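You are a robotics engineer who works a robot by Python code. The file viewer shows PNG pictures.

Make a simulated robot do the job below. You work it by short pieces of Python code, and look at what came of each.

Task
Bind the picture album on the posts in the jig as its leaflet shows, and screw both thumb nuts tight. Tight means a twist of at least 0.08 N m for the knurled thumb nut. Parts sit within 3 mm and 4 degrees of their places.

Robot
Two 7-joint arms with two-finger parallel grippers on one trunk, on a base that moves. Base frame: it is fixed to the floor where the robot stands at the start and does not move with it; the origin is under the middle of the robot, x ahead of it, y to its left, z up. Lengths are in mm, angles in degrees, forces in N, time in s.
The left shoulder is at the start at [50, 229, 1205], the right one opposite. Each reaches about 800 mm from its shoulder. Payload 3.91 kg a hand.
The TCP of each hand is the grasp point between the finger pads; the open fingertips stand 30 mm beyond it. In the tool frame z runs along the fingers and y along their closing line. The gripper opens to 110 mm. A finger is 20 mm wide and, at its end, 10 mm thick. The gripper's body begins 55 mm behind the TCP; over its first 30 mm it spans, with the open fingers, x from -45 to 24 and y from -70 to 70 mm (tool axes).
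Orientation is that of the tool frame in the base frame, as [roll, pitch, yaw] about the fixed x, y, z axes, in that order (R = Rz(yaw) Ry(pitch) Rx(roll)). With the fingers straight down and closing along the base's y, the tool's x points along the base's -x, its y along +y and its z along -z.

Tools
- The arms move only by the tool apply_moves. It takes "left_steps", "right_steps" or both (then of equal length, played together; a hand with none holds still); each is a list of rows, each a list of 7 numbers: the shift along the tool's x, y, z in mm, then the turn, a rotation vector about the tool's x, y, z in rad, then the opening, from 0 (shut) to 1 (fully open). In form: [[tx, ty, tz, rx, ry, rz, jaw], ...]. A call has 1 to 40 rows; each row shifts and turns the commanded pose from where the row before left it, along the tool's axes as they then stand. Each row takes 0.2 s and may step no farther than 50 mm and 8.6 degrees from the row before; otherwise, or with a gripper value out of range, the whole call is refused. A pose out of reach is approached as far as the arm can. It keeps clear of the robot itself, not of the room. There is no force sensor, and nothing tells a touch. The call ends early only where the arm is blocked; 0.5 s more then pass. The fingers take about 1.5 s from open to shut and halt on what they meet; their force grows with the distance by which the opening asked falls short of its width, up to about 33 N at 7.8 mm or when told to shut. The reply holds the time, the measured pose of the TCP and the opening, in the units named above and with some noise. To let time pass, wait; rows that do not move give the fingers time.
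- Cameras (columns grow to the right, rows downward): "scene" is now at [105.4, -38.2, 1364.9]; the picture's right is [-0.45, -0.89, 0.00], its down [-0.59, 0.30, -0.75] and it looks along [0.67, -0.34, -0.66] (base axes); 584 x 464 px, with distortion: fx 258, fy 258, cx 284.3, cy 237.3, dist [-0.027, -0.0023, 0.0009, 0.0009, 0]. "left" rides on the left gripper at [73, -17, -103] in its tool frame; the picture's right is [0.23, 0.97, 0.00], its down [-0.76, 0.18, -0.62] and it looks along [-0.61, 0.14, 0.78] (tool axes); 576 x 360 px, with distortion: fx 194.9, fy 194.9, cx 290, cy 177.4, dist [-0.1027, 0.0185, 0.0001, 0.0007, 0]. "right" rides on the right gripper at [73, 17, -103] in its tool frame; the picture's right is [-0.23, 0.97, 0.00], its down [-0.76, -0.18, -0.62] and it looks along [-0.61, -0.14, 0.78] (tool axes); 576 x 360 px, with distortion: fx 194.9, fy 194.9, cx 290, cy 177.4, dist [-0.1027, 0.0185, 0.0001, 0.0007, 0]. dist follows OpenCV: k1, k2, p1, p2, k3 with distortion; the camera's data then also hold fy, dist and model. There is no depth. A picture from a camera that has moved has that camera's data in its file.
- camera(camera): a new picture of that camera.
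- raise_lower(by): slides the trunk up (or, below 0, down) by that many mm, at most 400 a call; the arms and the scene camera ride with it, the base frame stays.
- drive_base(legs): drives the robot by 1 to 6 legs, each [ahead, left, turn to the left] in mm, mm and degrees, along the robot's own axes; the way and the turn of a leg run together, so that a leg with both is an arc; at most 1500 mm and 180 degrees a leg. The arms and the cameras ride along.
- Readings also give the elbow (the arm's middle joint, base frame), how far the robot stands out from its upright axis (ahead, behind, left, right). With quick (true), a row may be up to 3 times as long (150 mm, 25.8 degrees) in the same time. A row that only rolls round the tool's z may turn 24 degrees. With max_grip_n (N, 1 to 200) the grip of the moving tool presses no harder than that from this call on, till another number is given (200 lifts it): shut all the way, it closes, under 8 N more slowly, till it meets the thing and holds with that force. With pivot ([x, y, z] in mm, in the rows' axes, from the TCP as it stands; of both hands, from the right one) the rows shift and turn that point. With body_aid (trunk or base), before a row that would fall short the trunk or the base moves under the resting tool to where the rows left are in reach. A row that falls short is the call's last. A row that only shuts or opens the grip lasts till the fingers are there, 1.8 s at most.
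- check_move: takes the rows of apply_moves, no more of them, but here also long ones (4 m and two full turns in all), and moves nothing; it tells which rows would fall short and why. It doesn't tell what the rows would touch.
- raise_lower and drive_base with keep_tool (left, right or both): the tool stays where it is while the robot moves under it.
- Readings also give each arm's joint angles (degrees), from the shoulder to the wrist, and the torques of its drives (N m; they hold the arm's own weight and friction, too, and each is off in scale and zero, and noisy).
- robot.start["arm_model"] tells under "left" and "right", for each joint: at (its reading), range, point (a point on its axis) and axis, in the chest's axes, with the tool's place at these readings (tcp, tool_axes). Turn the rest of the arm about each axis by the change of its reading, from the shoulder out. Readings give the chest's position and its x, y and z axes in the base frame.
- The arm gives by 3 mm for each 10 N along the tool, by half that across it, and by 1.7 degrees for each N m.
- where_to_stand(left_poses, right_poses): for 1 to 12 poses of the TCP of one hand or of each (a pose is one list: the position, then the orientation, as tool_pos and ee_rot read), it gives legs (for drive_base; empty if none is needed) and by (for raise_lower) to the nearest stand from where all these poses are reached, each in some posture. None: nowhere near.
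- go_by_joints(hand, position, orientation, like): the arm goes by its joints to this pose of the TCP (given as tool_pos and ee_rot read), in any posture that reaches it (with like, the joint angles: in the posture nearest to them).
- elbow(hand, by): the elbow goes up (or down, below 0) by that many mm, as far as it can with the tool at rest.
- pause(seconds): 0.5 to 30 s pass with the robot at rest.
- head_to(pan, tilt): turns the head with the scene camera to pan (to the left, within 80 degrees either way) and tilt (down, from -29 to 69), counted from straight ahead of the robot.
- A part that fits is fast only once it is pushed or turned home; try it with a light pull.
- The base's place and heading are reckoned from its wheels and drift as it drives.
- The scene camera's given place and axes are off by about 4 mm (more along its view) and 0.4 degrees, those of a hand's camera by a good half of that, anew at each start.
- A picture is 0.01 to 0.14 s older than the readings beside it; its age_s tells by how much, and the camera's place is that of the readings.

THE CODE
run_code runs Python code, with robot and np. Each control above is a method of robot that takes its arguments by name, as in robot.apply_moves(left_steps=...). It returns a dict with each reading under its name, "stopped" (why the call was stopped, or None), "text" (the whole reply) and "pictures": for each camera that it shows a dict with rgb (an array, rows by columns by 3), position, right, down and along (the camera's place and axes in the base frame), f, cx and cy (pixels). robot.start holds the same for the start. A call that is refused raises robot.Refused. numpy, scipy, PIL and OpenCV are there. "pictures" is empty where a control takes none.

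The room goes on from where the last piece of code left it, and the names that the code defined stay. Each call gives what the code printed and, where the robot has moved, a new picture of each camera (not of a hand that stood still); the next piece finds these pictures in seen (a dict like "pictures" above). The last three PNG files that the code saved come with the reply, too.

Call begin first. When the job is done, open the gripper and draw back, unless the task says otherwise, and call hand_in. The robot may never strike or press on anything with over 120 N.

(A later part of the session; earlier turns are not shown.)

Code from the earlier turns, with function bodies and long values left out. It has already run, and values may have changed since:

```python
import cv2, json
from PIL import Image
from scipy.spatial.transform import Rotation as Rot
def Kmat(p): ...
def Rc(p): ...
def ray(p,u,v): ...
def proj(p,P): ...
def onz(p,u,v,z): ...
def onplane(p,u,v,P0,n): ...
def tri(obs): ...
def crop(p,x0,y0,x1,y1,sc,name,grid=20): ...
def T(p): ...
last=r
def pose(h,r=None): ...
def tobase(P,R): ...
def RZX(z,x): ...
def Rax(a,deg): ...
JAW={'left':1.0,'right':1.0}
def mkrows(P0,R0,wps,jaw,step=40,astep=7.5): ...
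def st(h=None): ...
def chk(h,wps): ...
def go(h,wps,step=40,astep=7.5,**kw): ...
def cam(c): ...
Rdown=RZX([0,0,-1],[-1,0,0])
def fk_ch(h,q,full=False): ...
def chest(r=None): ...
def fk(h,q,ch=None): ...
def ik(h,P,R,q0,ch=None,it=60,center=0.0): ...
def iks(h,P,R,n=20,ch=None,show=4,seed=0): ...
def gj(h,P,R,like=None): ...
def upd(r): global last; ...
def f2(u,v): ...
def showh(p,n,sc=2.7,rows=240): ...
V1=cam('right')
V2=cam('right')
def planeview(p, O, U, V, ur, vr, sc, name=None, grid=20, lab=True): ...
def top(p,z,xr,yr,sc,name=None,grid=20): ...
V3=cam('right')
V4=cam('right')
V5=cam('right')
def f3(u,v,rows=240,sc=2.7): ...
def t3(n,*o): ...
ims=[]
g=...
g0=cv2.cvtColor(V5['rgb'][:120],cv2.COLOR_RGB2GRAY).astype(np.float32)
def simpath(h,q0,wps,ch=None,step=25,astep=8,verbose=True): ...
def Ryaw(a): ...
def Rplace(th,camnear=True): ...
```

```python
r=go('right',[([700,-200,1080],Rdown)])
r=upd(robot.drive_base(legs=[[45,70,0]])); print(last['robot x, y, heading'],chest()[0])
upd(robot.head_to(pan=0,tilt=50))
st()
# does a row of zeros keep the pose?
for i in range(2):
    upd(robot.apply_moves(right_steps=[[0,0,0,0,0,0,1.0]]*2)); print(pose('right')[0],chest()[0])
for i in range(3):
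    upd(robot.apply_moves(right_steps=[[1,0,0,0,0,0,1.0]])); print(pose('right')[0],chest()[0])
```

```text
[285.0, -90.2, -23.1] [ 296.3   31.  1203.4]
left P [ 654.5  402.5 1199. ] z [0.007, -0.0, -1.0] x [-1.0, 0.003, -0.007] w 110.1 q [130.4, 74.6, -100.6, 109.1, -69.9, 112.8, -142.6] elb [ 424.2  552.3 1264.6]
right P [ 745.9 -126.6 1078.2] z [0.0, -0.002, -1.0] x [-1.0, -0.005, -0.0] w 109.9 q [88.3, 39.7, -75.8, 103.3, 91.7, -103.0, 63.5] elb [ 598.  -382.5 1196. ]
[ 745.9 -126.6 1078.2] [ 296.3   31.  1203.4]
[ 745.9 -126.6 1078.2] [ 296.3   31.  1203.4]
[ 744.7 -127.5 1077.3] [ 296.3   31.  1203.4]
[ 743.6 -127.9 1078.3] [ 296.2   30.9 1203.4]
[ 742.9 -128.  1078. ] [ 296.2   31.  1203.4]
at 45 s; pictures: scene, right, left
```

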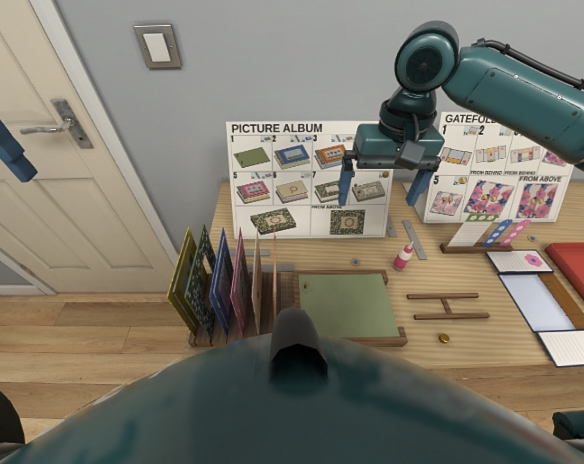

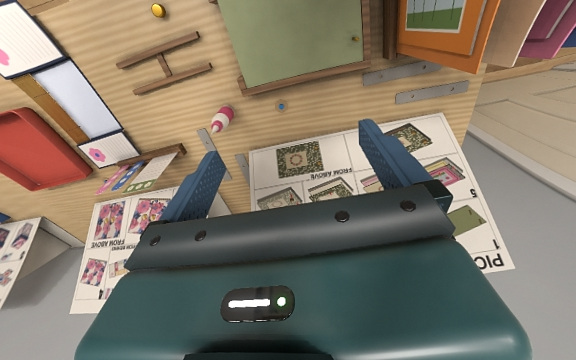

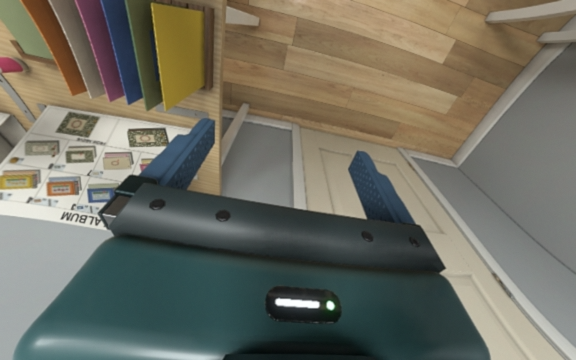

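```python
CAL={'right':[],'left':[]}
def rawcam(c):
    r=robot.camera(camera=c); return T(r['pictures'][c])
views=[([720,-130,960],Ryaw(0)),
       ([720,-130,940],Ryaw(-60)),
       ([700,-130,950],Rax('y',-25)@Ryaw(0)),
       ([720,-140,950],Ryaw(60)),
       ([700,-140,950],Ryaw(120)),
       ([690,-130,950],Ryaw(180)),
       ([730,-130,980],Rax('y',-20)@Ryaw(180)),
       ([700,-130,950],Rax('x',25)@Ryaw(90)),
       ([680,-130,950],Rax('x',25)@Ryaw(0))]
for P,R in views:
    r=go('right',[(P,R)]); upd(robot.pause(seconds=0.5)); CAL['right'].append(rawcam('right'))
st('right')
def mosaic(ps,n,cols=3,rows=220):
    ims=[p['rgb'][:rows][::-1,::-1] for p in ps]
    while len(ims)%cols: ims.append(ims[0]*0)
    Image.fromarray(np.vstack([np.hstack(ims[i:i+cols]) for i in range(0,len(ims),cols)])).save(n)
mosaic(CAL['right'],'a.png')
```

```text
right P [ 681.2 -131.1  950.7] z [0.001, 0.424, -0.906] x [-1.0, -0.002, -0.002] w 109.9 q [74.6, 60.3, -87.6, 119.3, 91.8, -62.9, 55.5] elb [ 515.5 -459.3 1156.3]
at 69 s; pictures: scene, right, a.png
```

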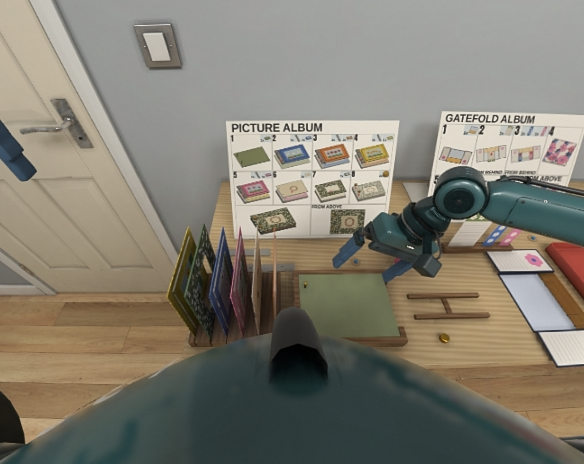

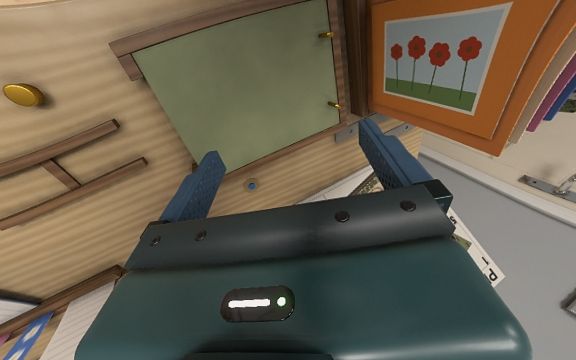

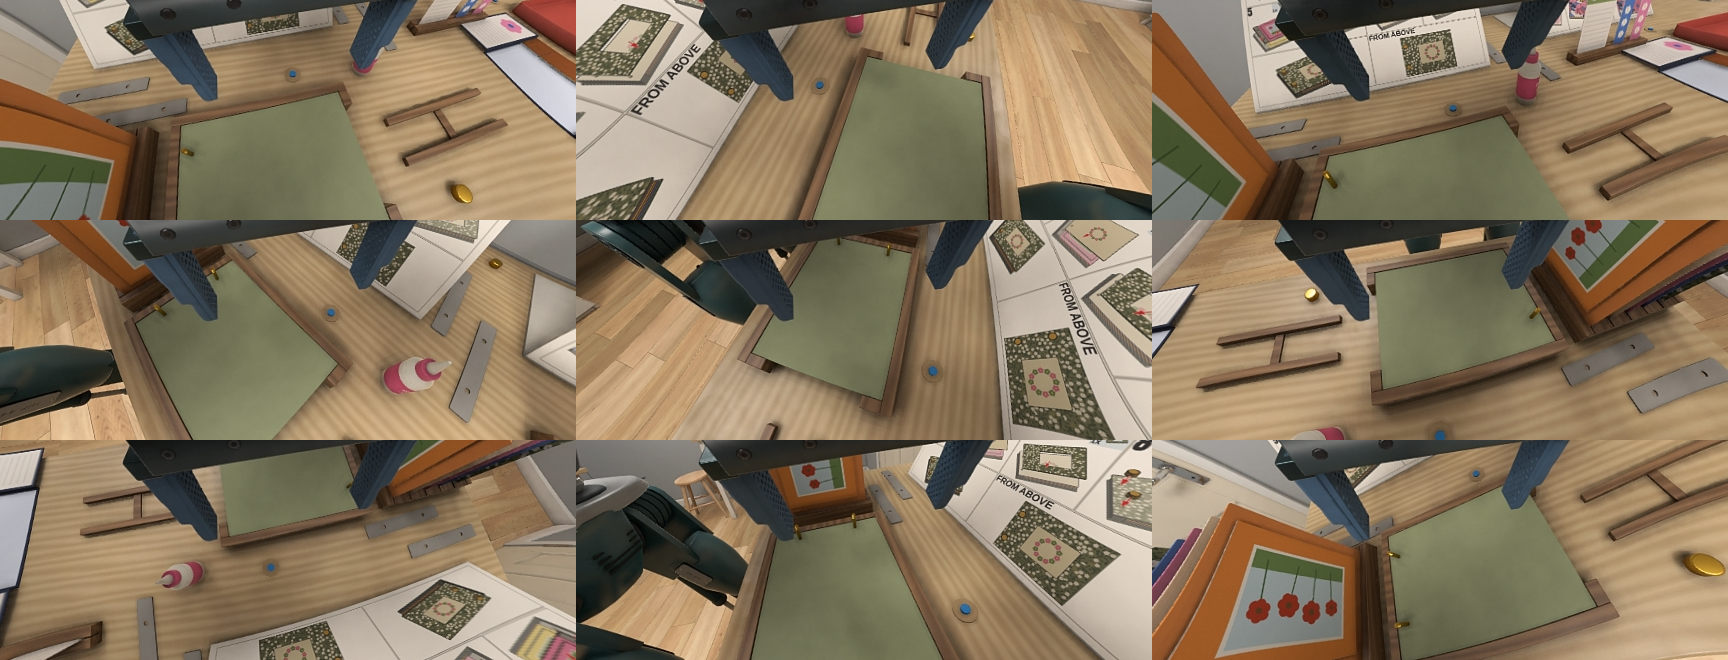

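```python
r=go('right',[([680,-200,1000],Ryaw(0)),([660,-430,1080],Ryaw(0))])
lv=[([700,100,1150],Ryaw(0)),([700,-110,1100],Ryaw(0)),([700,-110,980],Ryaw(0)),([720,-110,960],Ryaw(-60)),([700,-120,960],Ryaw(-120)),([690,-120,960],Ryaw(-180)),([730,-120,990],Rax('y',-20)@Ryaw(-180)),([700,-150,970],Rax('x',-20)@Ryaw(-90)),([700,-130,970],Rax('y',-25)@Ryaw(0))]
print(simpath('left',last['left_joint angles'],lv)[1:])
chk('left',lv[:4]);st()
```

```text
[ 700.  100. 1150.] q [ 118.   27.  -98.  103.  -65.   90. -106.] elb [ 600.  383. 1333.] e 0.0 m 25
    [ 700. -110. 1100.] q [ 110.  -11.  -98.   72.  -68.   86. -100.] elb [ 630.  182. 1305.] e 0.0 m 12
    [ 700. -110.  980.] q [  96.  -11. -104.   74.  -80.   78.  -97.] elb [ 645.  179. 1231.] e 0.0 m 12
    [ 720. -110.  960.] q [  89.  -12.  -99.   68.  -88.   81. -161.] elb [ 646.  178. 1194.] e 0.0 m 11
    [ 700. -120.  960.] q [  88.  -12.  -98.   71.  -90.   83. -172.] elb [ 644.  173. 1189.] e 224.3 m 0
    [ 690. -120.  960.] q [  88.  -12.  -98.   73.  -90.   82. -172.] elb [ 645.  175. 1190.] e 513.9 m 0
    [ 730. -120.  990.] q [ 103.  -15. -110.   80.  -95.   71. -172.] elb [ 635.  162. 1264.] e 459.8 m 0
    [ 700. -150.  970.] q [  86.   -6.  -96.   79.  -91.   64. -172.] elb [ 652.  210. 1182.] e 69.5 m 0
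    [ 700. -130.  970.] q [  92.  -15. -103.   84. -111.   81.  -77.] elb [ 641.  162. 1211.] e 0.0 m 8
(0.0, np.float64(513.9493641039174))
every row is in reach
left P [ 654.5  402.7 1198.9] z [0.007, -0.0, -1.0] x [-1.0, 0.005, -0.007] w 110.1 q [130.3, 74.6, -100.6, 109.2, -70.0, 112.6, -142.7] elb [ 426.3  553.9 1267. ]
right P [ 657.8 -428.6 1080.2] z [0.0, 0.005, -1.0] x [-1.0, 0.0, 0.0] w 109.9 q [91.3, 89.0, -79.1, 107.6, 94.0, -101.5, 19.2] elb [ 372.7 -507.7 1208.6]
at 71 s; pictures: scene, right
```

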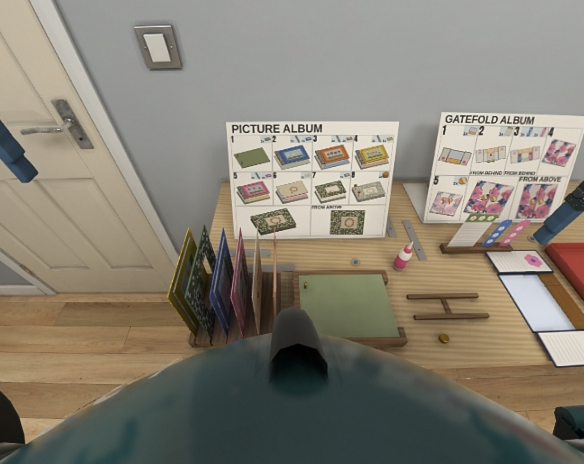

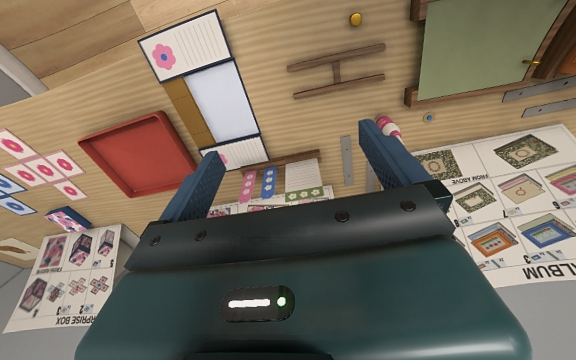

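```python
RK=[]
r=go('left',[([700,200,1150],Ryaw(0))]); RK.append(rawcam('left'))
r=go('left',[([700,80,1130],Ryaw(0))]); RK.append(rawcam('left'))
r=go('left',[([700,-110,1110],Ryaw(0))]); CAL['left'].append(rawcam('left'))
lv=[([700,-110,970],Ryaw(0)),([720,-110,960],Ryaw(-50)),([700,-120,970],Rax('y',-25)@Ryaw(0)),([710,-110,960],Ryaw(60)),([700,-110,960],Ryaw(120)),([700,-110,960],Ryaw(180)),([730,-110,990],Rax('y',-20)@Ryaw(180)),([700,-110,990],Rax('x',-15)@Ryaw(90)),([680,-100,1000],Ryaw(0))]
for P,R in lv:
    r=go('left',[(P,R)]); upd(robot.pause(seconds=0.5)); CAL['left'].append(rawcam('left'))
mosaic(CAL['left']+RK,'a.png'); st('left')
```

```text
left P [ 679.2  -99.6 1000.1] z [0.0, 0.002, -1.0] x [-1.0, 0.002, 0.0] w 110.1 q [99.5, -8.9, -102.7, 80.9, -78.2, 77.8, -92.8] elb [ 645.9  194.  1247.3]
at 99 s; pictures: scene, left, a.png
```

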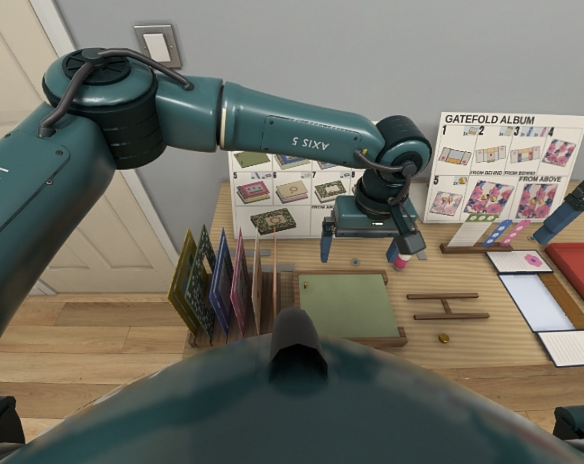

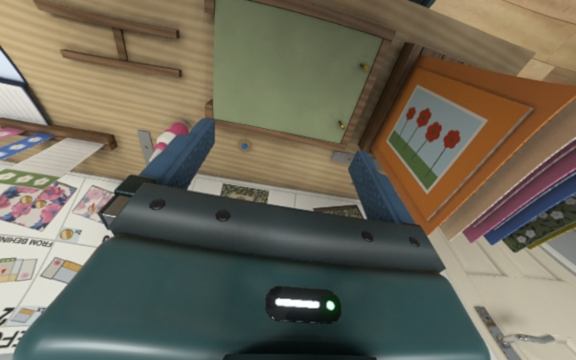

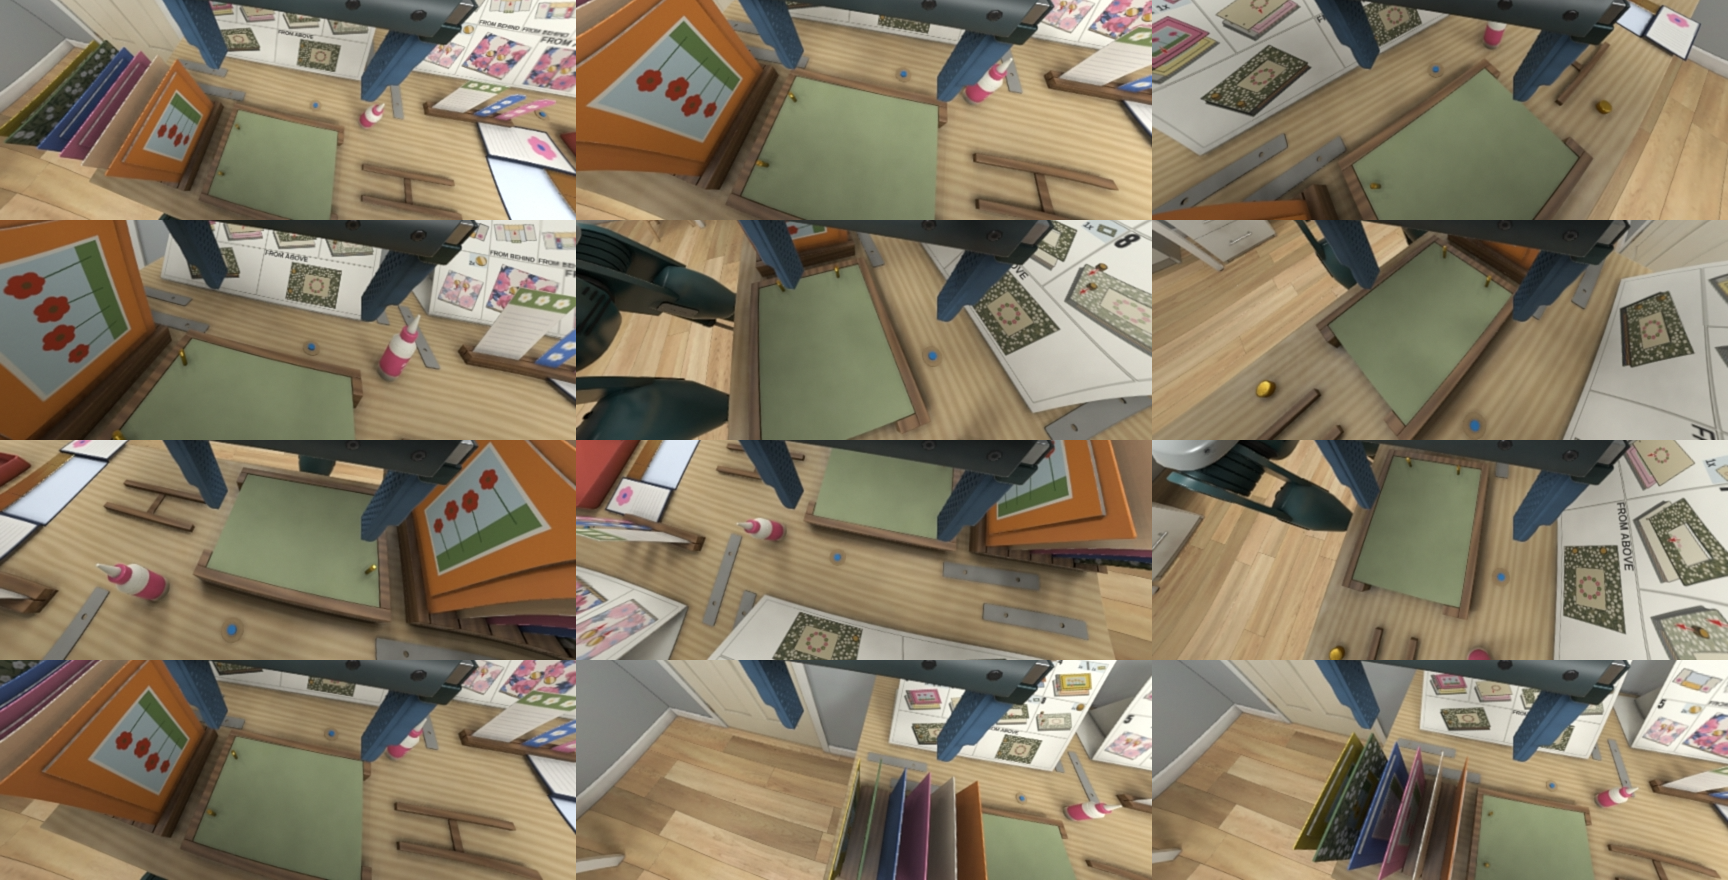

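```python
from scipy.optimize import least_squares
from scipy.ndimage import map_coordinates, gaussian_filter
def corr(p,c):
    q=dict(p); R=Rc(p).T  # cols: right, down, along
    q['position']=p['position']+R@np.array(c[:3]); R2=R@Rot.from_rotvec(np.radians(c[3:6])).as_matrix()
    q['right'],q['down'],q['along']=R2.T; return q
def bluedot(p,P):
    u,v=proj(p,P)[0]; im=p['rgb'].astype(float)
    if not(6<u<570 and 6<v<354): return None
    x0,y0=int(max(0,u-10)),int(max(0,v-10)); w=im[y0:y0+21,x0:x0+21]
    b=w[...,2]-w[...,0]; 
    if b.max()<40: return None
    m=np.clip((b-np.median(b))/(b.max()-np.median(b))-0.4,0,None)
    ys,xs=np.mgrid[:w.shape[0],:w.shape[1]]
    return np.array([x0+(m*xs).sum()/m.sum(),y0+(m*ys).sum()/m.sum()])
def cover_lines(g):
    cx,cy,z,yaw,w,h=g; c,s_=np.cos(np.radians(yaw)),np.sin(np.radians(yaw))
    ex=np.array([c,s_,0]);ey=np.array([-s_,c,0]);C=np.array([cx,cy,z])
    return [(C+ex*h/2,ex,ey,w/2),(C-ex*h/2,-ex,ey,w/2),(C+ey*w/2,ey,ex,h/2),(C-ey*w/2,-ey,ex,h/2)]
def cover_edges(p,g,rng=6):
    im=p['rgb'].astype(float); G=(im[...,1]-im[...,0]); Y=im.sum(2)/3; Bl=im[...,2]-im[...,1]
    out=[]
    for k,(C,n,t,L) in enumerate(cover_lines(g)):
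        for a in np.linspace(-L+6,L-6,24):
            if k==2 and (abs(abs(a)-40)<16): continue
            P=C+t*a
            cz=(P-p['position'])@p['along']
            if cz<30: continue
            u0=proj(p,P)[0];u1=proj(p,P+t)[0];un=proj(p,P+n)[0]
            if not(8<u0[0]<568 and 8<u0[1]<215): continue
            tt=(u1-u0)/np.linalg.norm(u1-u0); nn=np.array([-tt[1],tt[0]]); nn*=np.sign(nn@(un-u0))
            ss=np.arange(-rng,rng+.01,0.25)
            def prof(I): return np.mean([map_coordinates(I,[(u0[1]+ss*nn[1]+j*tt[1]),(u0[0]+ss*nn[0]+j*tt[0])],order=1) for j in (-2,-1,0,1,2)],0)
            pg=prof(G);pb=prof(Bl)
            if pb.max()>-5: continue
            hi=pg[:6].mean();lo=pg[-6:].mean()
            if hi-lo<15 or hi<-2 or lo>-12: continue
            i=np.argmax(pg<(hi+lo)/2)
            if i==0: continue
            s0=ss[i-1]+0.25*(pg[i-1]-(hi+lo)/2)/(pg[i-1]-pg[i])
            out.append((k,u0+s0*nn))
    return out
g0=np.array([660,-105,825,0,200,150.]); d0=np.array([787.7,-157.7,801.2])
cr=np.zeros(6);cl=np.zeros(6)
for it in range(3):
    OB=[]
    for h,c in (('right',cr),('left',cl)):
        for p in CAL[h]:
            q=corr(p,c); e=cover_edges(q,g0,6 if it==0 else 4); OB.append((h,p,bluedot(q,d0),np.array([k for k,_ in e]),np.array([u for _,u in e])))
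    def rays(p,U):
        x=cv2.undistortPointsIter(np.array(U,float).reshape(-1,1,2),Kmat(p),np.array(p['dist'],float),None,None,(3,50,1e-9))[:,0]
        return np.c_[x,np.ones(len(x))]
    NR=[rays(p,U) if len(U) else None for h,p,b,k,U in OB]
    def res(x,detail=False):
        g=x[:6];d=x[6:9];cs={'right':x[9:15],'left':x[15:21]};R=[];ln=cover_lines(g)
        for (h,p,b,k,U),nr in zip(OB,NR):
            q=corr(p,cs[h]);rr=[]
            if b is not None: rr+=list((proj(q,d)[0]-b)*3)
            else: rr+=[0,0]
            if nr is not None:
                D=nr@Rc(q); X=q['position']+D*((g[2]-q['position'][2])/D[:,2])[:,None]
                rr+=[(X[i]-ln[k[i]][0])@ln[k[i]][1]*0.6 for i in range(len(k))]
            R.append(np.array(rr))
        if detail: return R
        return np.r_[np.concatenate(R),x[9:12]/3,x[12:15]/0.4,x[15:18]/3,x[18:21]/0.4]
    sol=least_squares(res,np.r_[g0,d0,cr,cl],loss='soft_l1',f_scale=0.7)
    g0,d0,cr,cl=sol.x[:6],sol.x[6:9],sol.x[9:15],sol.x[15:21]
    print(np.round(g0,2).tolist(),d0,np.round(cr,2).tolist(),np.round(cl,2).tolist())
for o,R in zip(OB,res(sol.x,True)):
    print(o[0],np.round(R[:2]/3,2).tolist(),len(o[3]),[round(float(np.median(R[2:][o[3]==k])/0.6),2) if (o[3]==k).any() else None for k in range(4)])
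```

```text
[660.28, -101.36, 825.48, 0.39, 202.56, 151.98] [ 789.7 -153.6  801.8] [3.62, -0.83, -1.94, -0.2, -0.19, -0.15] [1.94, 1.72, -3.01, 0.12, 0.31, 0.13]
[660.14, -100.99, 825.07, 0.41, 203.04, 152.49] [ 789.9 -153.7  801.4] [3.82, -1.17, -2.4, -0.27, -0.2, -0.14] [2.53, 1.49, -3.6, 0.06, 0.25, 0.11]
[660.11, -100.96, 825.01, 0.41, 203.12, 152.58] [ 789.9 -153.7  801.4] [3.83, -1.21, -2.48, -0.27, -0.2, -0.13] [2.58, 1.46, -3.69, 0.05, 0.24, 0.11]
right [0.55, -0.04] 55 [0.23, None, -1.05, 0.15]
right [0.73, 0.28] 60 [-0.74, 0.11, None, -0.44]
right [0.69, -0.08] 42 [0.35, None, -1.61, 0.12]
right [-0.79, 0.55] 61 [-1.39, 0.94, 0.36, -0.61]
right [-0.34, 0.74] 71 [-0.07, -0.77, -1.38, 0.47]
right [0.0, 0.0] 81 [-0.13, -0.14, -0.21, -0.43]
right [-0.25, -0.69] 47 [-0.9, None, -1.12, -0.07]
right [-1.23, -1.48] 51 [0.12, 0.33, 3.31, None]
right [0.8, -0.08] 71 [-0.16, 0.92, -0.06, 0.99]
left [-0.07, -0.18] 69 [0.51, -0.99, -1.09, -0.08]
left [0.42, 0.11] 63 [0.32, 0.39, 0.1, 0.7]
left [-0.02, -0.13] 56 [0.37, 0.17, 0.24, 0.83]
left [-0.24, -0.35] 44 [0.91, None, 1.02, -0.14]
left [0.11, -0.42] 63 [0.32, -0.11, 0.42, -0.37]
left [0.47, 0.64] 76 [0.53, -1.35, -0.98, -0.04]
left [-0.49, 1.68] 77 [0.97, -1.19, -0.28, -0.2]
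left [0.28, -0.01] 42 [-0.83, None, 0.64, -0.61]
left [0.23, -0.31] 77 [-0.24, 0.7, 0.65, -0.09]
left [-1.08, 0.53] 74 [-0.88, 0.9, 1.62, -1.61]
at 99 s; pictures: none, as the robot has not moved
```

```python
CC={'right':cr.copy(),'left':cl.copy()}
def cam(c):
    p=rawcam(c); return corr(p,CC[c]) if c in CC else p
pa=corr(CAL['right'][8],cr); pb=corr(CAL['left'][0],cl); pc=corr(CAL['left'][9],cl)
crop(pa,340,0,576,200,5,'a.png',10); crop(pb,340,0,576,200,5,'b.png',10); crop(pc,340,0,576,260,4,'c.png',10)
```

```text
at 99 s; pictures: a.png, b.png, c.png
```

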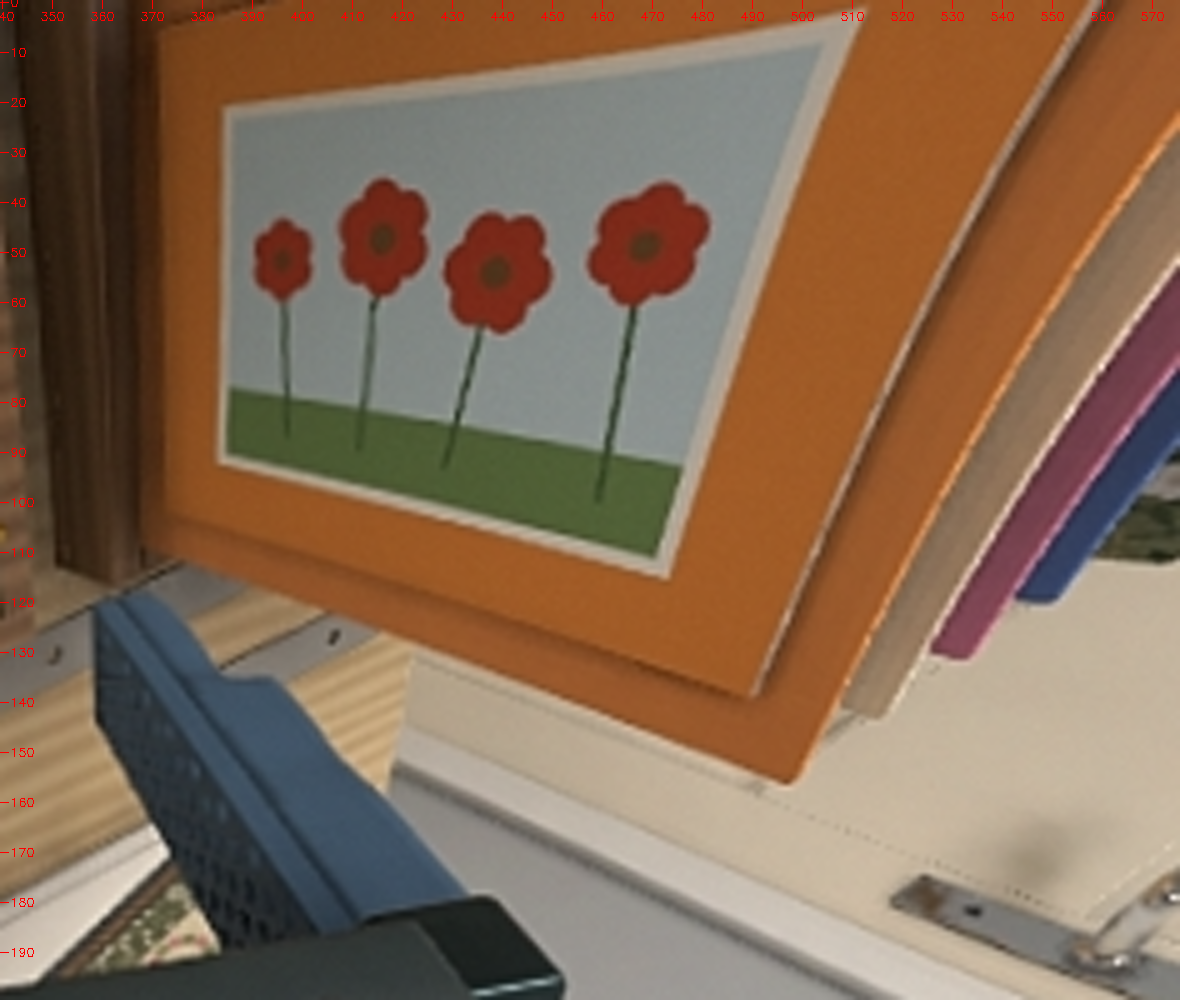

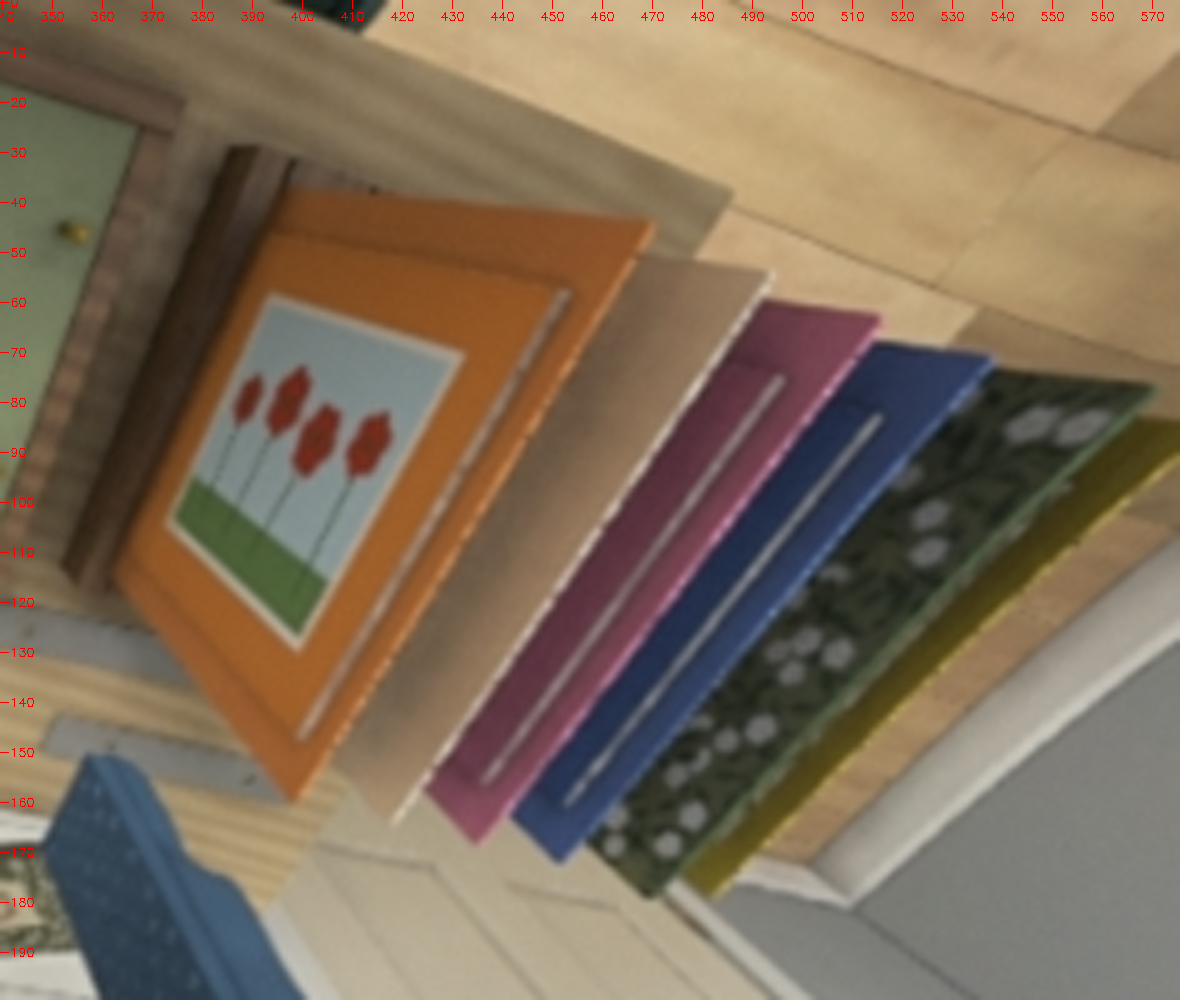

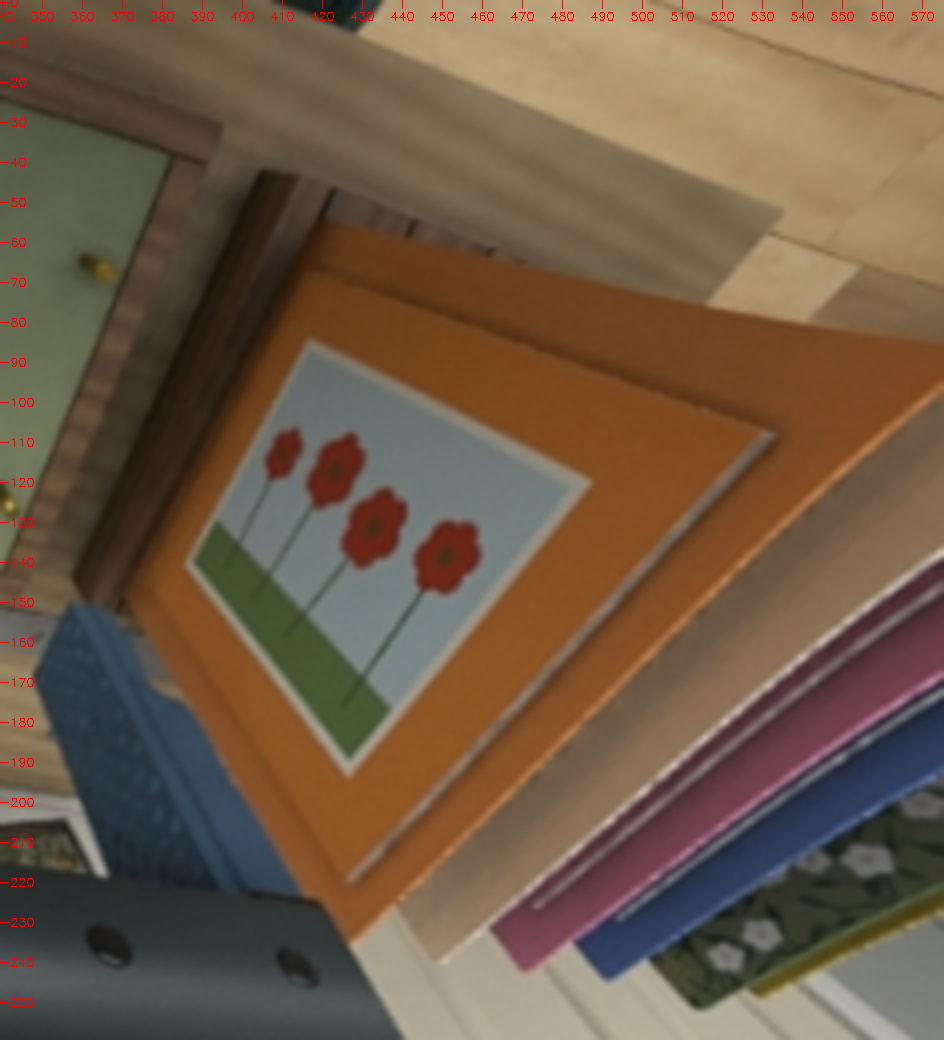

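```python
def cx_(u,v,x0,y0,sc): return (x0+(u+0.5)/sc-0.5,y0+(v+0.5)/sc-0.5)
A=lambda u,v:(pa,*cx_(u,v,340,0,5)); B=lambda u,v:(pb,*cx_(u,v,340,0,5)); C=lambda u,v:(pc,*cx_(u,v,340,0,4))
print('orange far',tri([A(793,783),B(294,802)]))
print('mat far',tri([A(754,696),B(301,740),C(349,884)]))
print('mat near',tri([B(568,290),C(773,433)]))
print('pic far',tri([A(667,577),B(298,651),C(348,778)]))
print('pic low far',tri([A(217,462),B(164,522),C(184,565)]))
print('title far',tri([A(880,717),B(394,825),C(442,963)]))
print('pink far',tri([A(966,659),B(477,845),C(526,973)]))
print('blue far',tri([A(1054,602),B(561,864),C(609,982)]))
print('cover far',tri([B(652,899),C(700,1010)]))
for n,a,b in [('orange',(655,221),(294,802)),('title',(773,271),(394,825)),('pink',(884,316),(477,845)),('blue',(994,357),(561,864)),('cover',(1157,386),(652,899)),('yellow',(1200,430),(712,897))]:
    print(n,onz(*B(*a),1000),onz(*B(*b),1000))
q0=corr(RK[0],cl);q1=corr(RK[1],cl)
top(q0,1000,(560,760),(20,240),4,'a.png');top(q1,1000,(560,760),(20,240),4,'b.png');
```

```text
orange far (array([ 729.5,   50.3, 1001.7]), [0.3, 0.3])
mat far (array([715.9,  50.9, 990.7]), [0.24, 1.16, 1.37])
mat near (array([601.1,  45.2, 995.2]), [0.87, 0.87])
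pic far (array([698.4,  49.3, 971.3]), [0.28, 1.22, 1.4])
pic low far (array([698.3,  50.6, 859.4]), [0.38, 1.49, 1.75])
title far (array([ 729.9,   86. , 1000.6]), [1.06, 0.89, 1.88])
pink far (array([ 729.3,  115.7, 1001.2]), [0.54, 1.1, 1.63])
blue far (array([ 728.5,  147.4, 1001.7]), [0.38, 1.01, 1.37])
cover far (array([ 730. ,  181.7, 1006.9]), [0.87, 0.87])
orange [ 586.6   50.6 1000. ] [ 730.6   51.6 1000. ]
title [ 586.3   82.6 1000. ] [ 730.4   85.5 1000. ]
pink [ 586.   114.4 1000. ] [ 730.4  115.9 1000. ]
blue [ 585.7  146.7 1000. ] [ 729.9  148.4 1000. ]
cover [ 581.8  188.6 1000. ] [ 734.1  191.2 1000. ]
yellow [ 586.3  209.1 1000. ] [ 728.4  212.5 1000. ]
at 99 s; pictures: a.png, b.png
```

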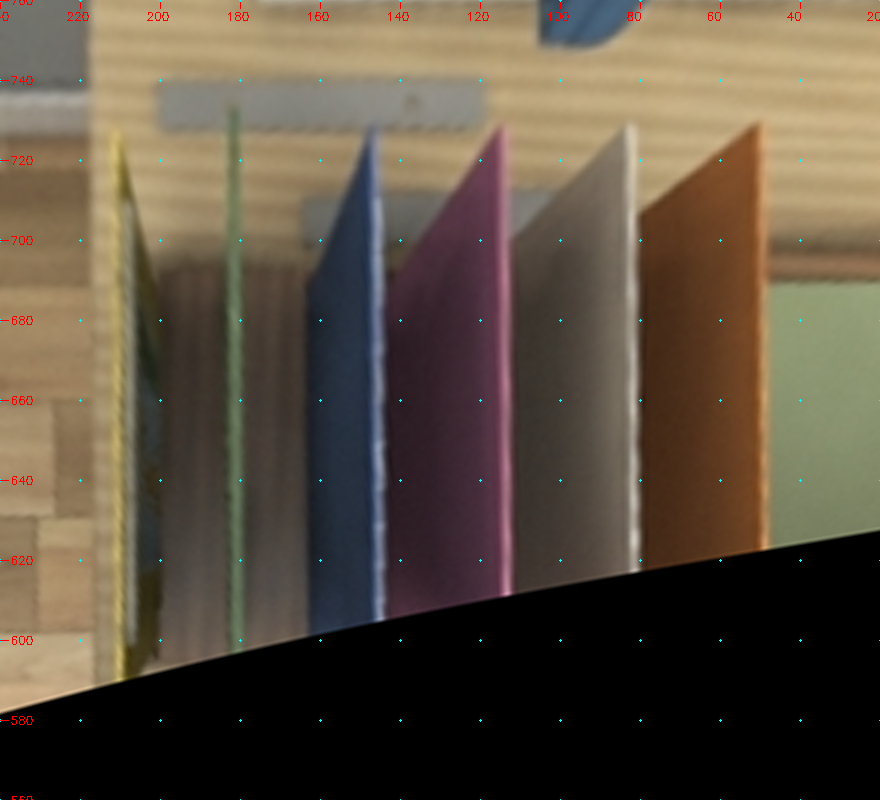

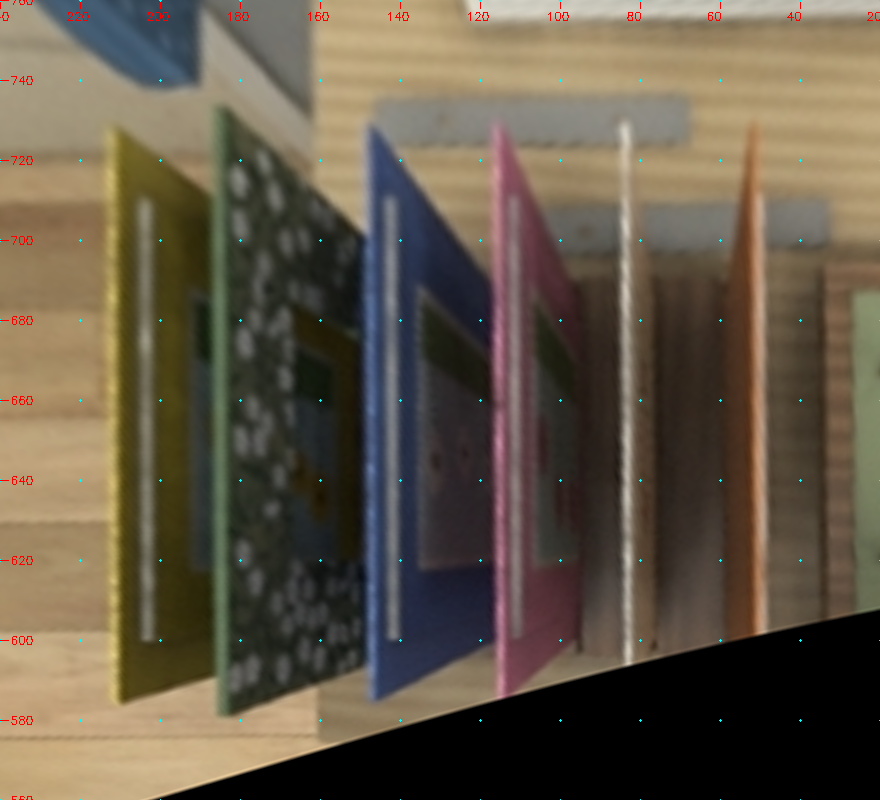

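```python
def jaw(h,w,**kw):
    JAW[h]=float(np.clip(w/110.,0,1))
    return upd(robot.apply_moves(**{h+'_steps':[[0,0,0,0,0,0,JAW[h]]]},**kw))
def fine(h,P,R,tol=0.4,atol=0.15,n=4,step=40,**kw):
    for i in range(n):
        p,r_=pose(h)
        if np.linalg.norm(p-P)<tol and np.degrees(np.linalg.norm(Rot.from_matrix(r_.T@R).as_rotvec()))<atol: break
        r=go(h,[(P,R)],step=step,**kw)
        if r['stopped']: break
    p,r_=pose(h); return p-P
jaw('left',60)
ROBS=Rax('y',3)@Ryaw(180); POBS=np.array([637,-38,925.])
r=go('left',[([680,-100,1000],Ryaw(90)),([660,-90,1000],Ryaw(180)),([640,-50,980],ROBS),(POBS,ROBS)])
O1=cam('left'); st('left'); print(O1['position'])
top(O1,848,(570,760),(-120,50),5,'a.png',10);
```

```text
left P [637.4 -36.8 924. ] z [-0.047, -0.002, -0.999] x [0.999, -0.0, -0.047] w 60.5 q [108.7, -6.6, -123.9, 97.9, -69.3, 53.0, 90.9] elb [ 639.2  210.5 1290.6]
[ 716.8  -21.6 1026.5]
at 107 s; pictures: scene, left, a.png
```

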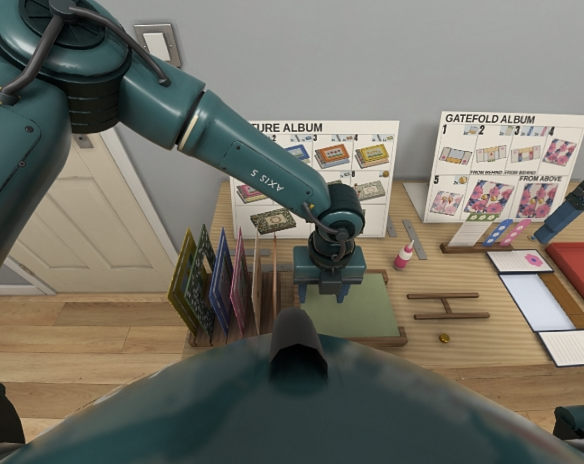

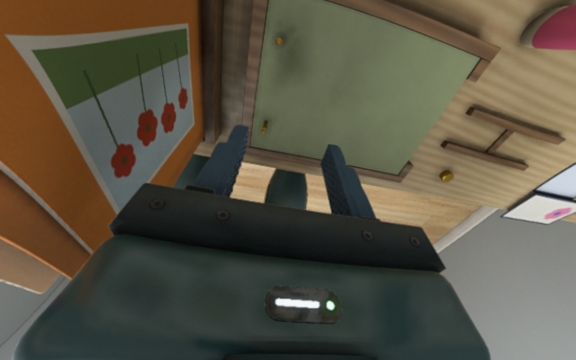

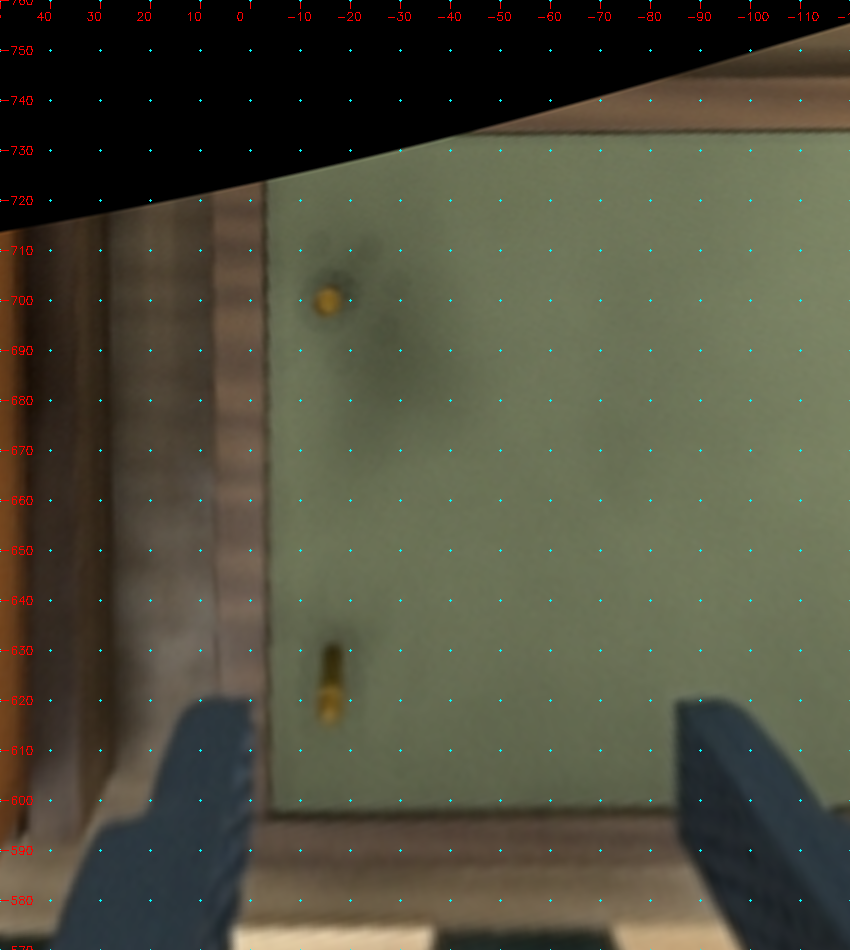

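```python
LPARK=np.array([640,430,1130.])
def left_park():
    P,R=pose('left')
    return go('left',[([640,-45,1090],Ryaw(180)),([640,150,1120],Ryaw(180)),(LPARK,Ryaw(180))])
def left_obs(P=None,R=None):
    return go('left',[([640,150,1120],Ryaw(180)),([640,-42,1090],Ryaw(180)),(POBS if P is None else P,ROBS if R is None else R)])
left_park(); st('left')
jaw('right',6)
chk('right',[([660,-250,980],Rplace(14)),([660,-200,910],Rplace(14))])
r=go('right',[([660,-250,980],Rplace(14)),([660,-200,910],Rplace(14))]); st('right')
ps=cam('scene'); crop(ps,280,200,584,400,4,'a.png')
pr=cam('right'); Image.fromarray(cv2.resize(pr['rgb'],None,fx=2.5,fy=2.5,interpolation=cv2.INTER_CUBIC)).save('b.png')
```

```text
left P [ 641.8  429.3 1130.9] z [-0.003, -0.002, -1.0] x [1.0, -0.0, -0.003] w 60.5 q [139.1, 83.3, -119.4, 114.9, -76.6, 105.4, 31.8] elb [ 388.7  564.2 1237.4]
every row is in reach
right P [ 661.3 -198.5  909.4] z [0.001, 0.969, -0.245] x [-1.0, 0.002, 0.003] w 7.1 q [34.4, 70.4, -68.0, 95.2, 158.2, -59.9, -25.0] elb [ 425.6 -483.  1105.1]
at 116 s; pictures: scene, right, left, a.png, b.png
```

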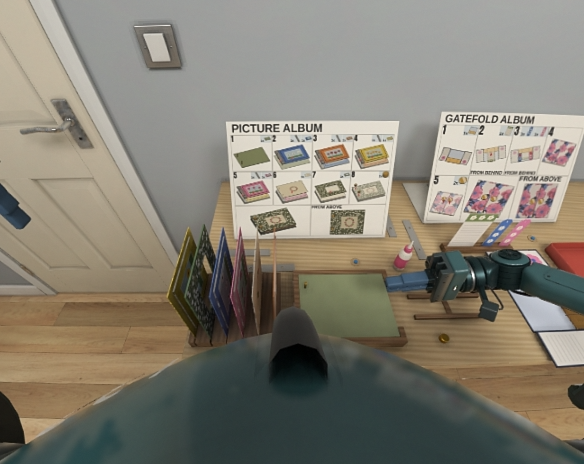

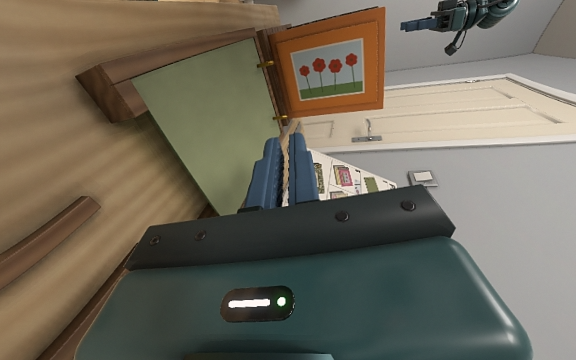

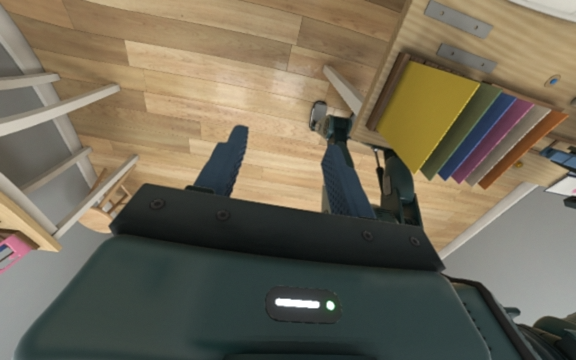

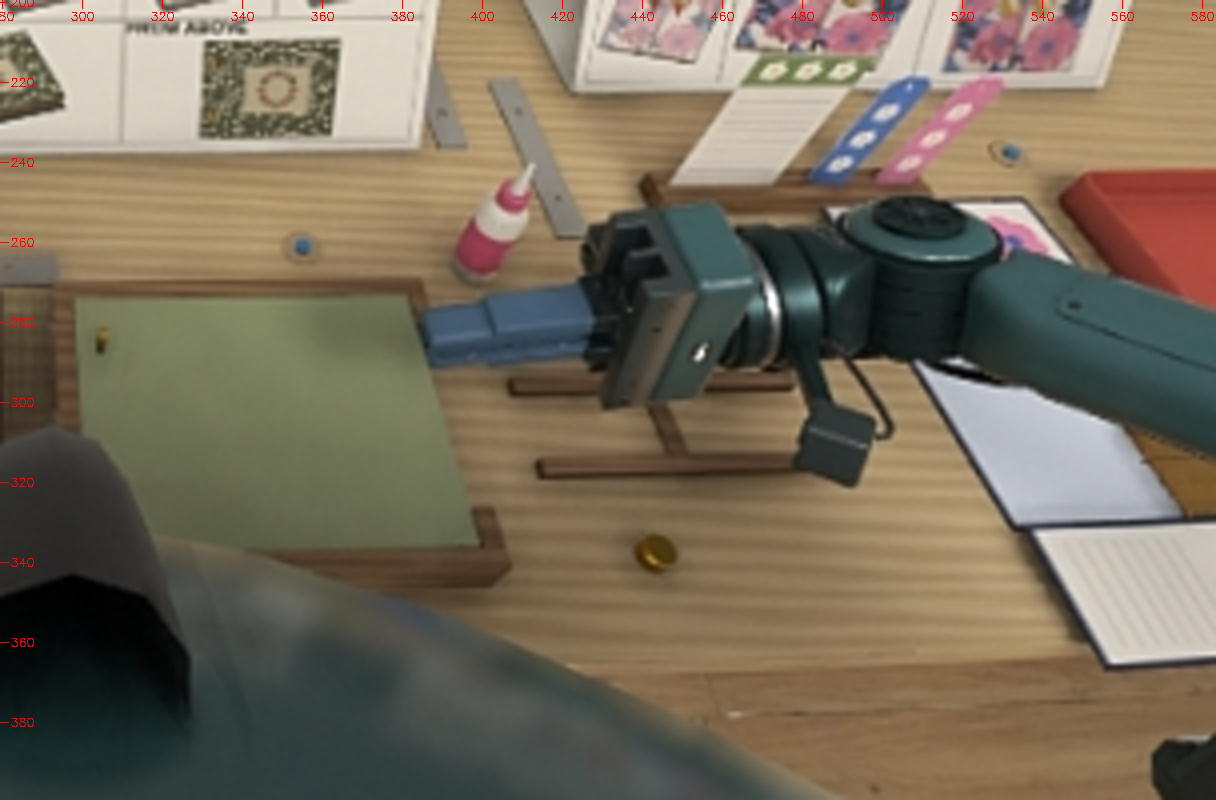

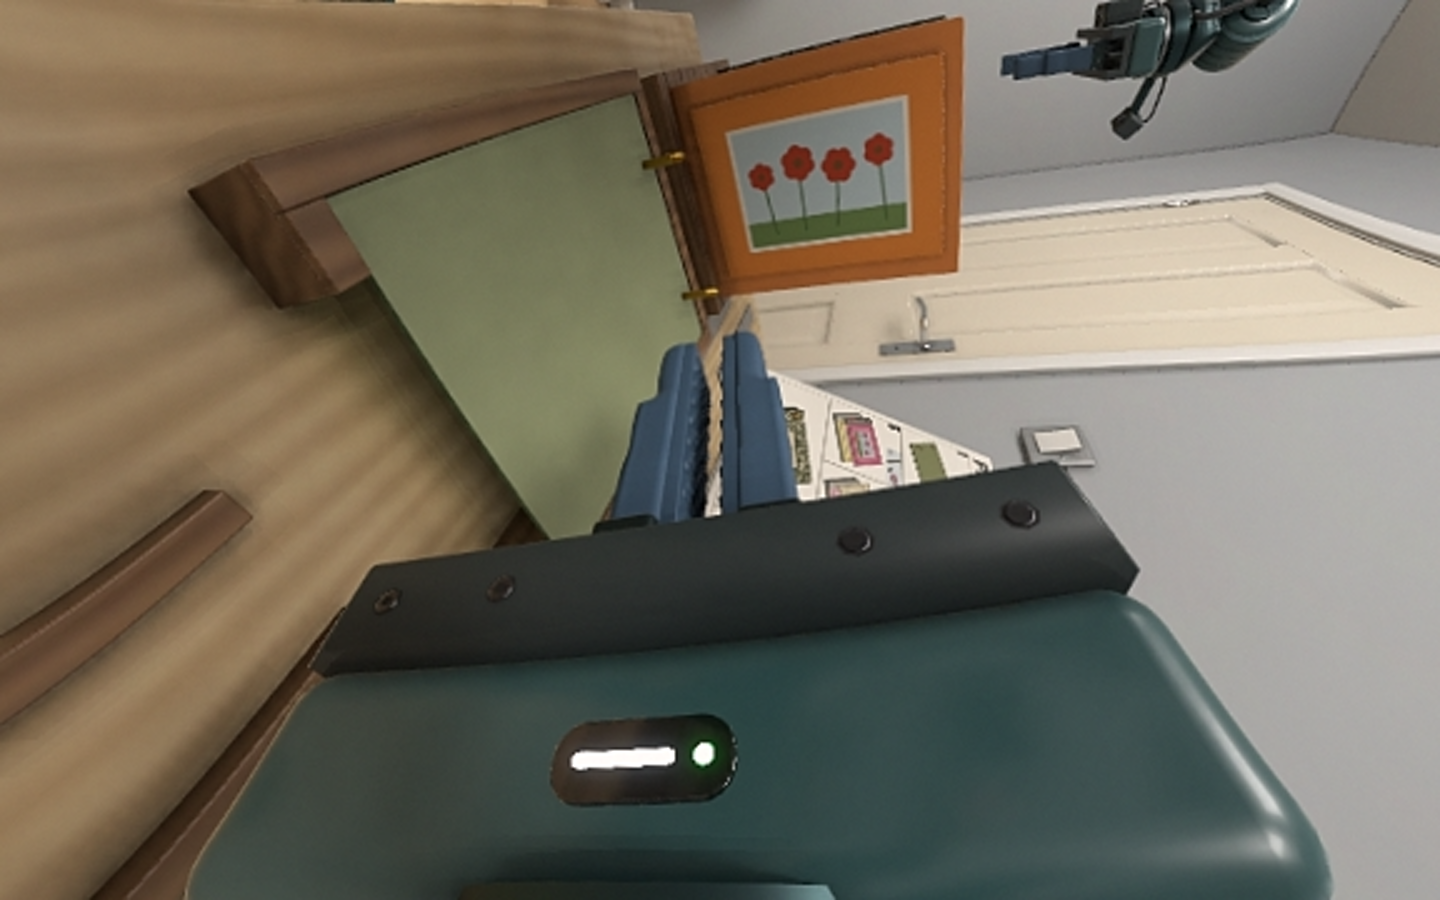

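```python
def intool(p,h='right'):
    P,R=pose(h); q=dict(p); q['position']=R.T@(p['position']-P)
    for k in ('right','down','along'): q[k]=R.T@p[k]
    return q
pt=intool(pr); pt0=intool(rawcam('right')); print(pt['position'],pt0['position'])
for uv in [(149,226),(423,185),(124,269),(455,228),(444,236),(130,272)]:
    print(uv,onplane(pt,*uv,[24,0,0],[1,0,0]),onplane(pt0,*uv,[24,0,0],[1,0,0]))
planeview(pt,[10,0,0],[0,1,0],[0,0,1],(-40,40),(50,-60),9,'a.png',10)
R_=CAL['right']
print('H top corner',tri([(pr,*cx_(251,515,0,0,2.5)),(corr(R_[8],cr),118.5,126)]))
crop(pr,240,50,310,130,12,'b.png',5)
planeview(pr,[0,-16,0],[1,0,0],[0,0,1],(600,720),(870,810),10,'c.png',5);
```

```text
[  74.5   21.5 -104.5] [  73.    17.2 -103.3]
(149, 226) [ 24.  -53.3 -55.9] [ 24.  -55.3 -55.5]
(423, 185) [ 24.   55.8 -56.8] [ 24.   50.9 -56.9]
(124, 269) [ 24.  -52.2 -75.6] [ 24.  -54.2 -74.7]
(455, 228) [ 24.   55.8 -74.7] [ 24.   50.7 -74.3]
(444, 236) [ 24.   51.7 -76.4] [ 24.   46.7 -76. ]
(130, 272) [ 24.  -48.3 -76.9] [ 24.  -50.4 -76. ]
H top corner (array([ 638.2, -256.3,  810.5]), [0.32, 0.32])
at 116 s; pictures: a.png, b.png, c.png
```

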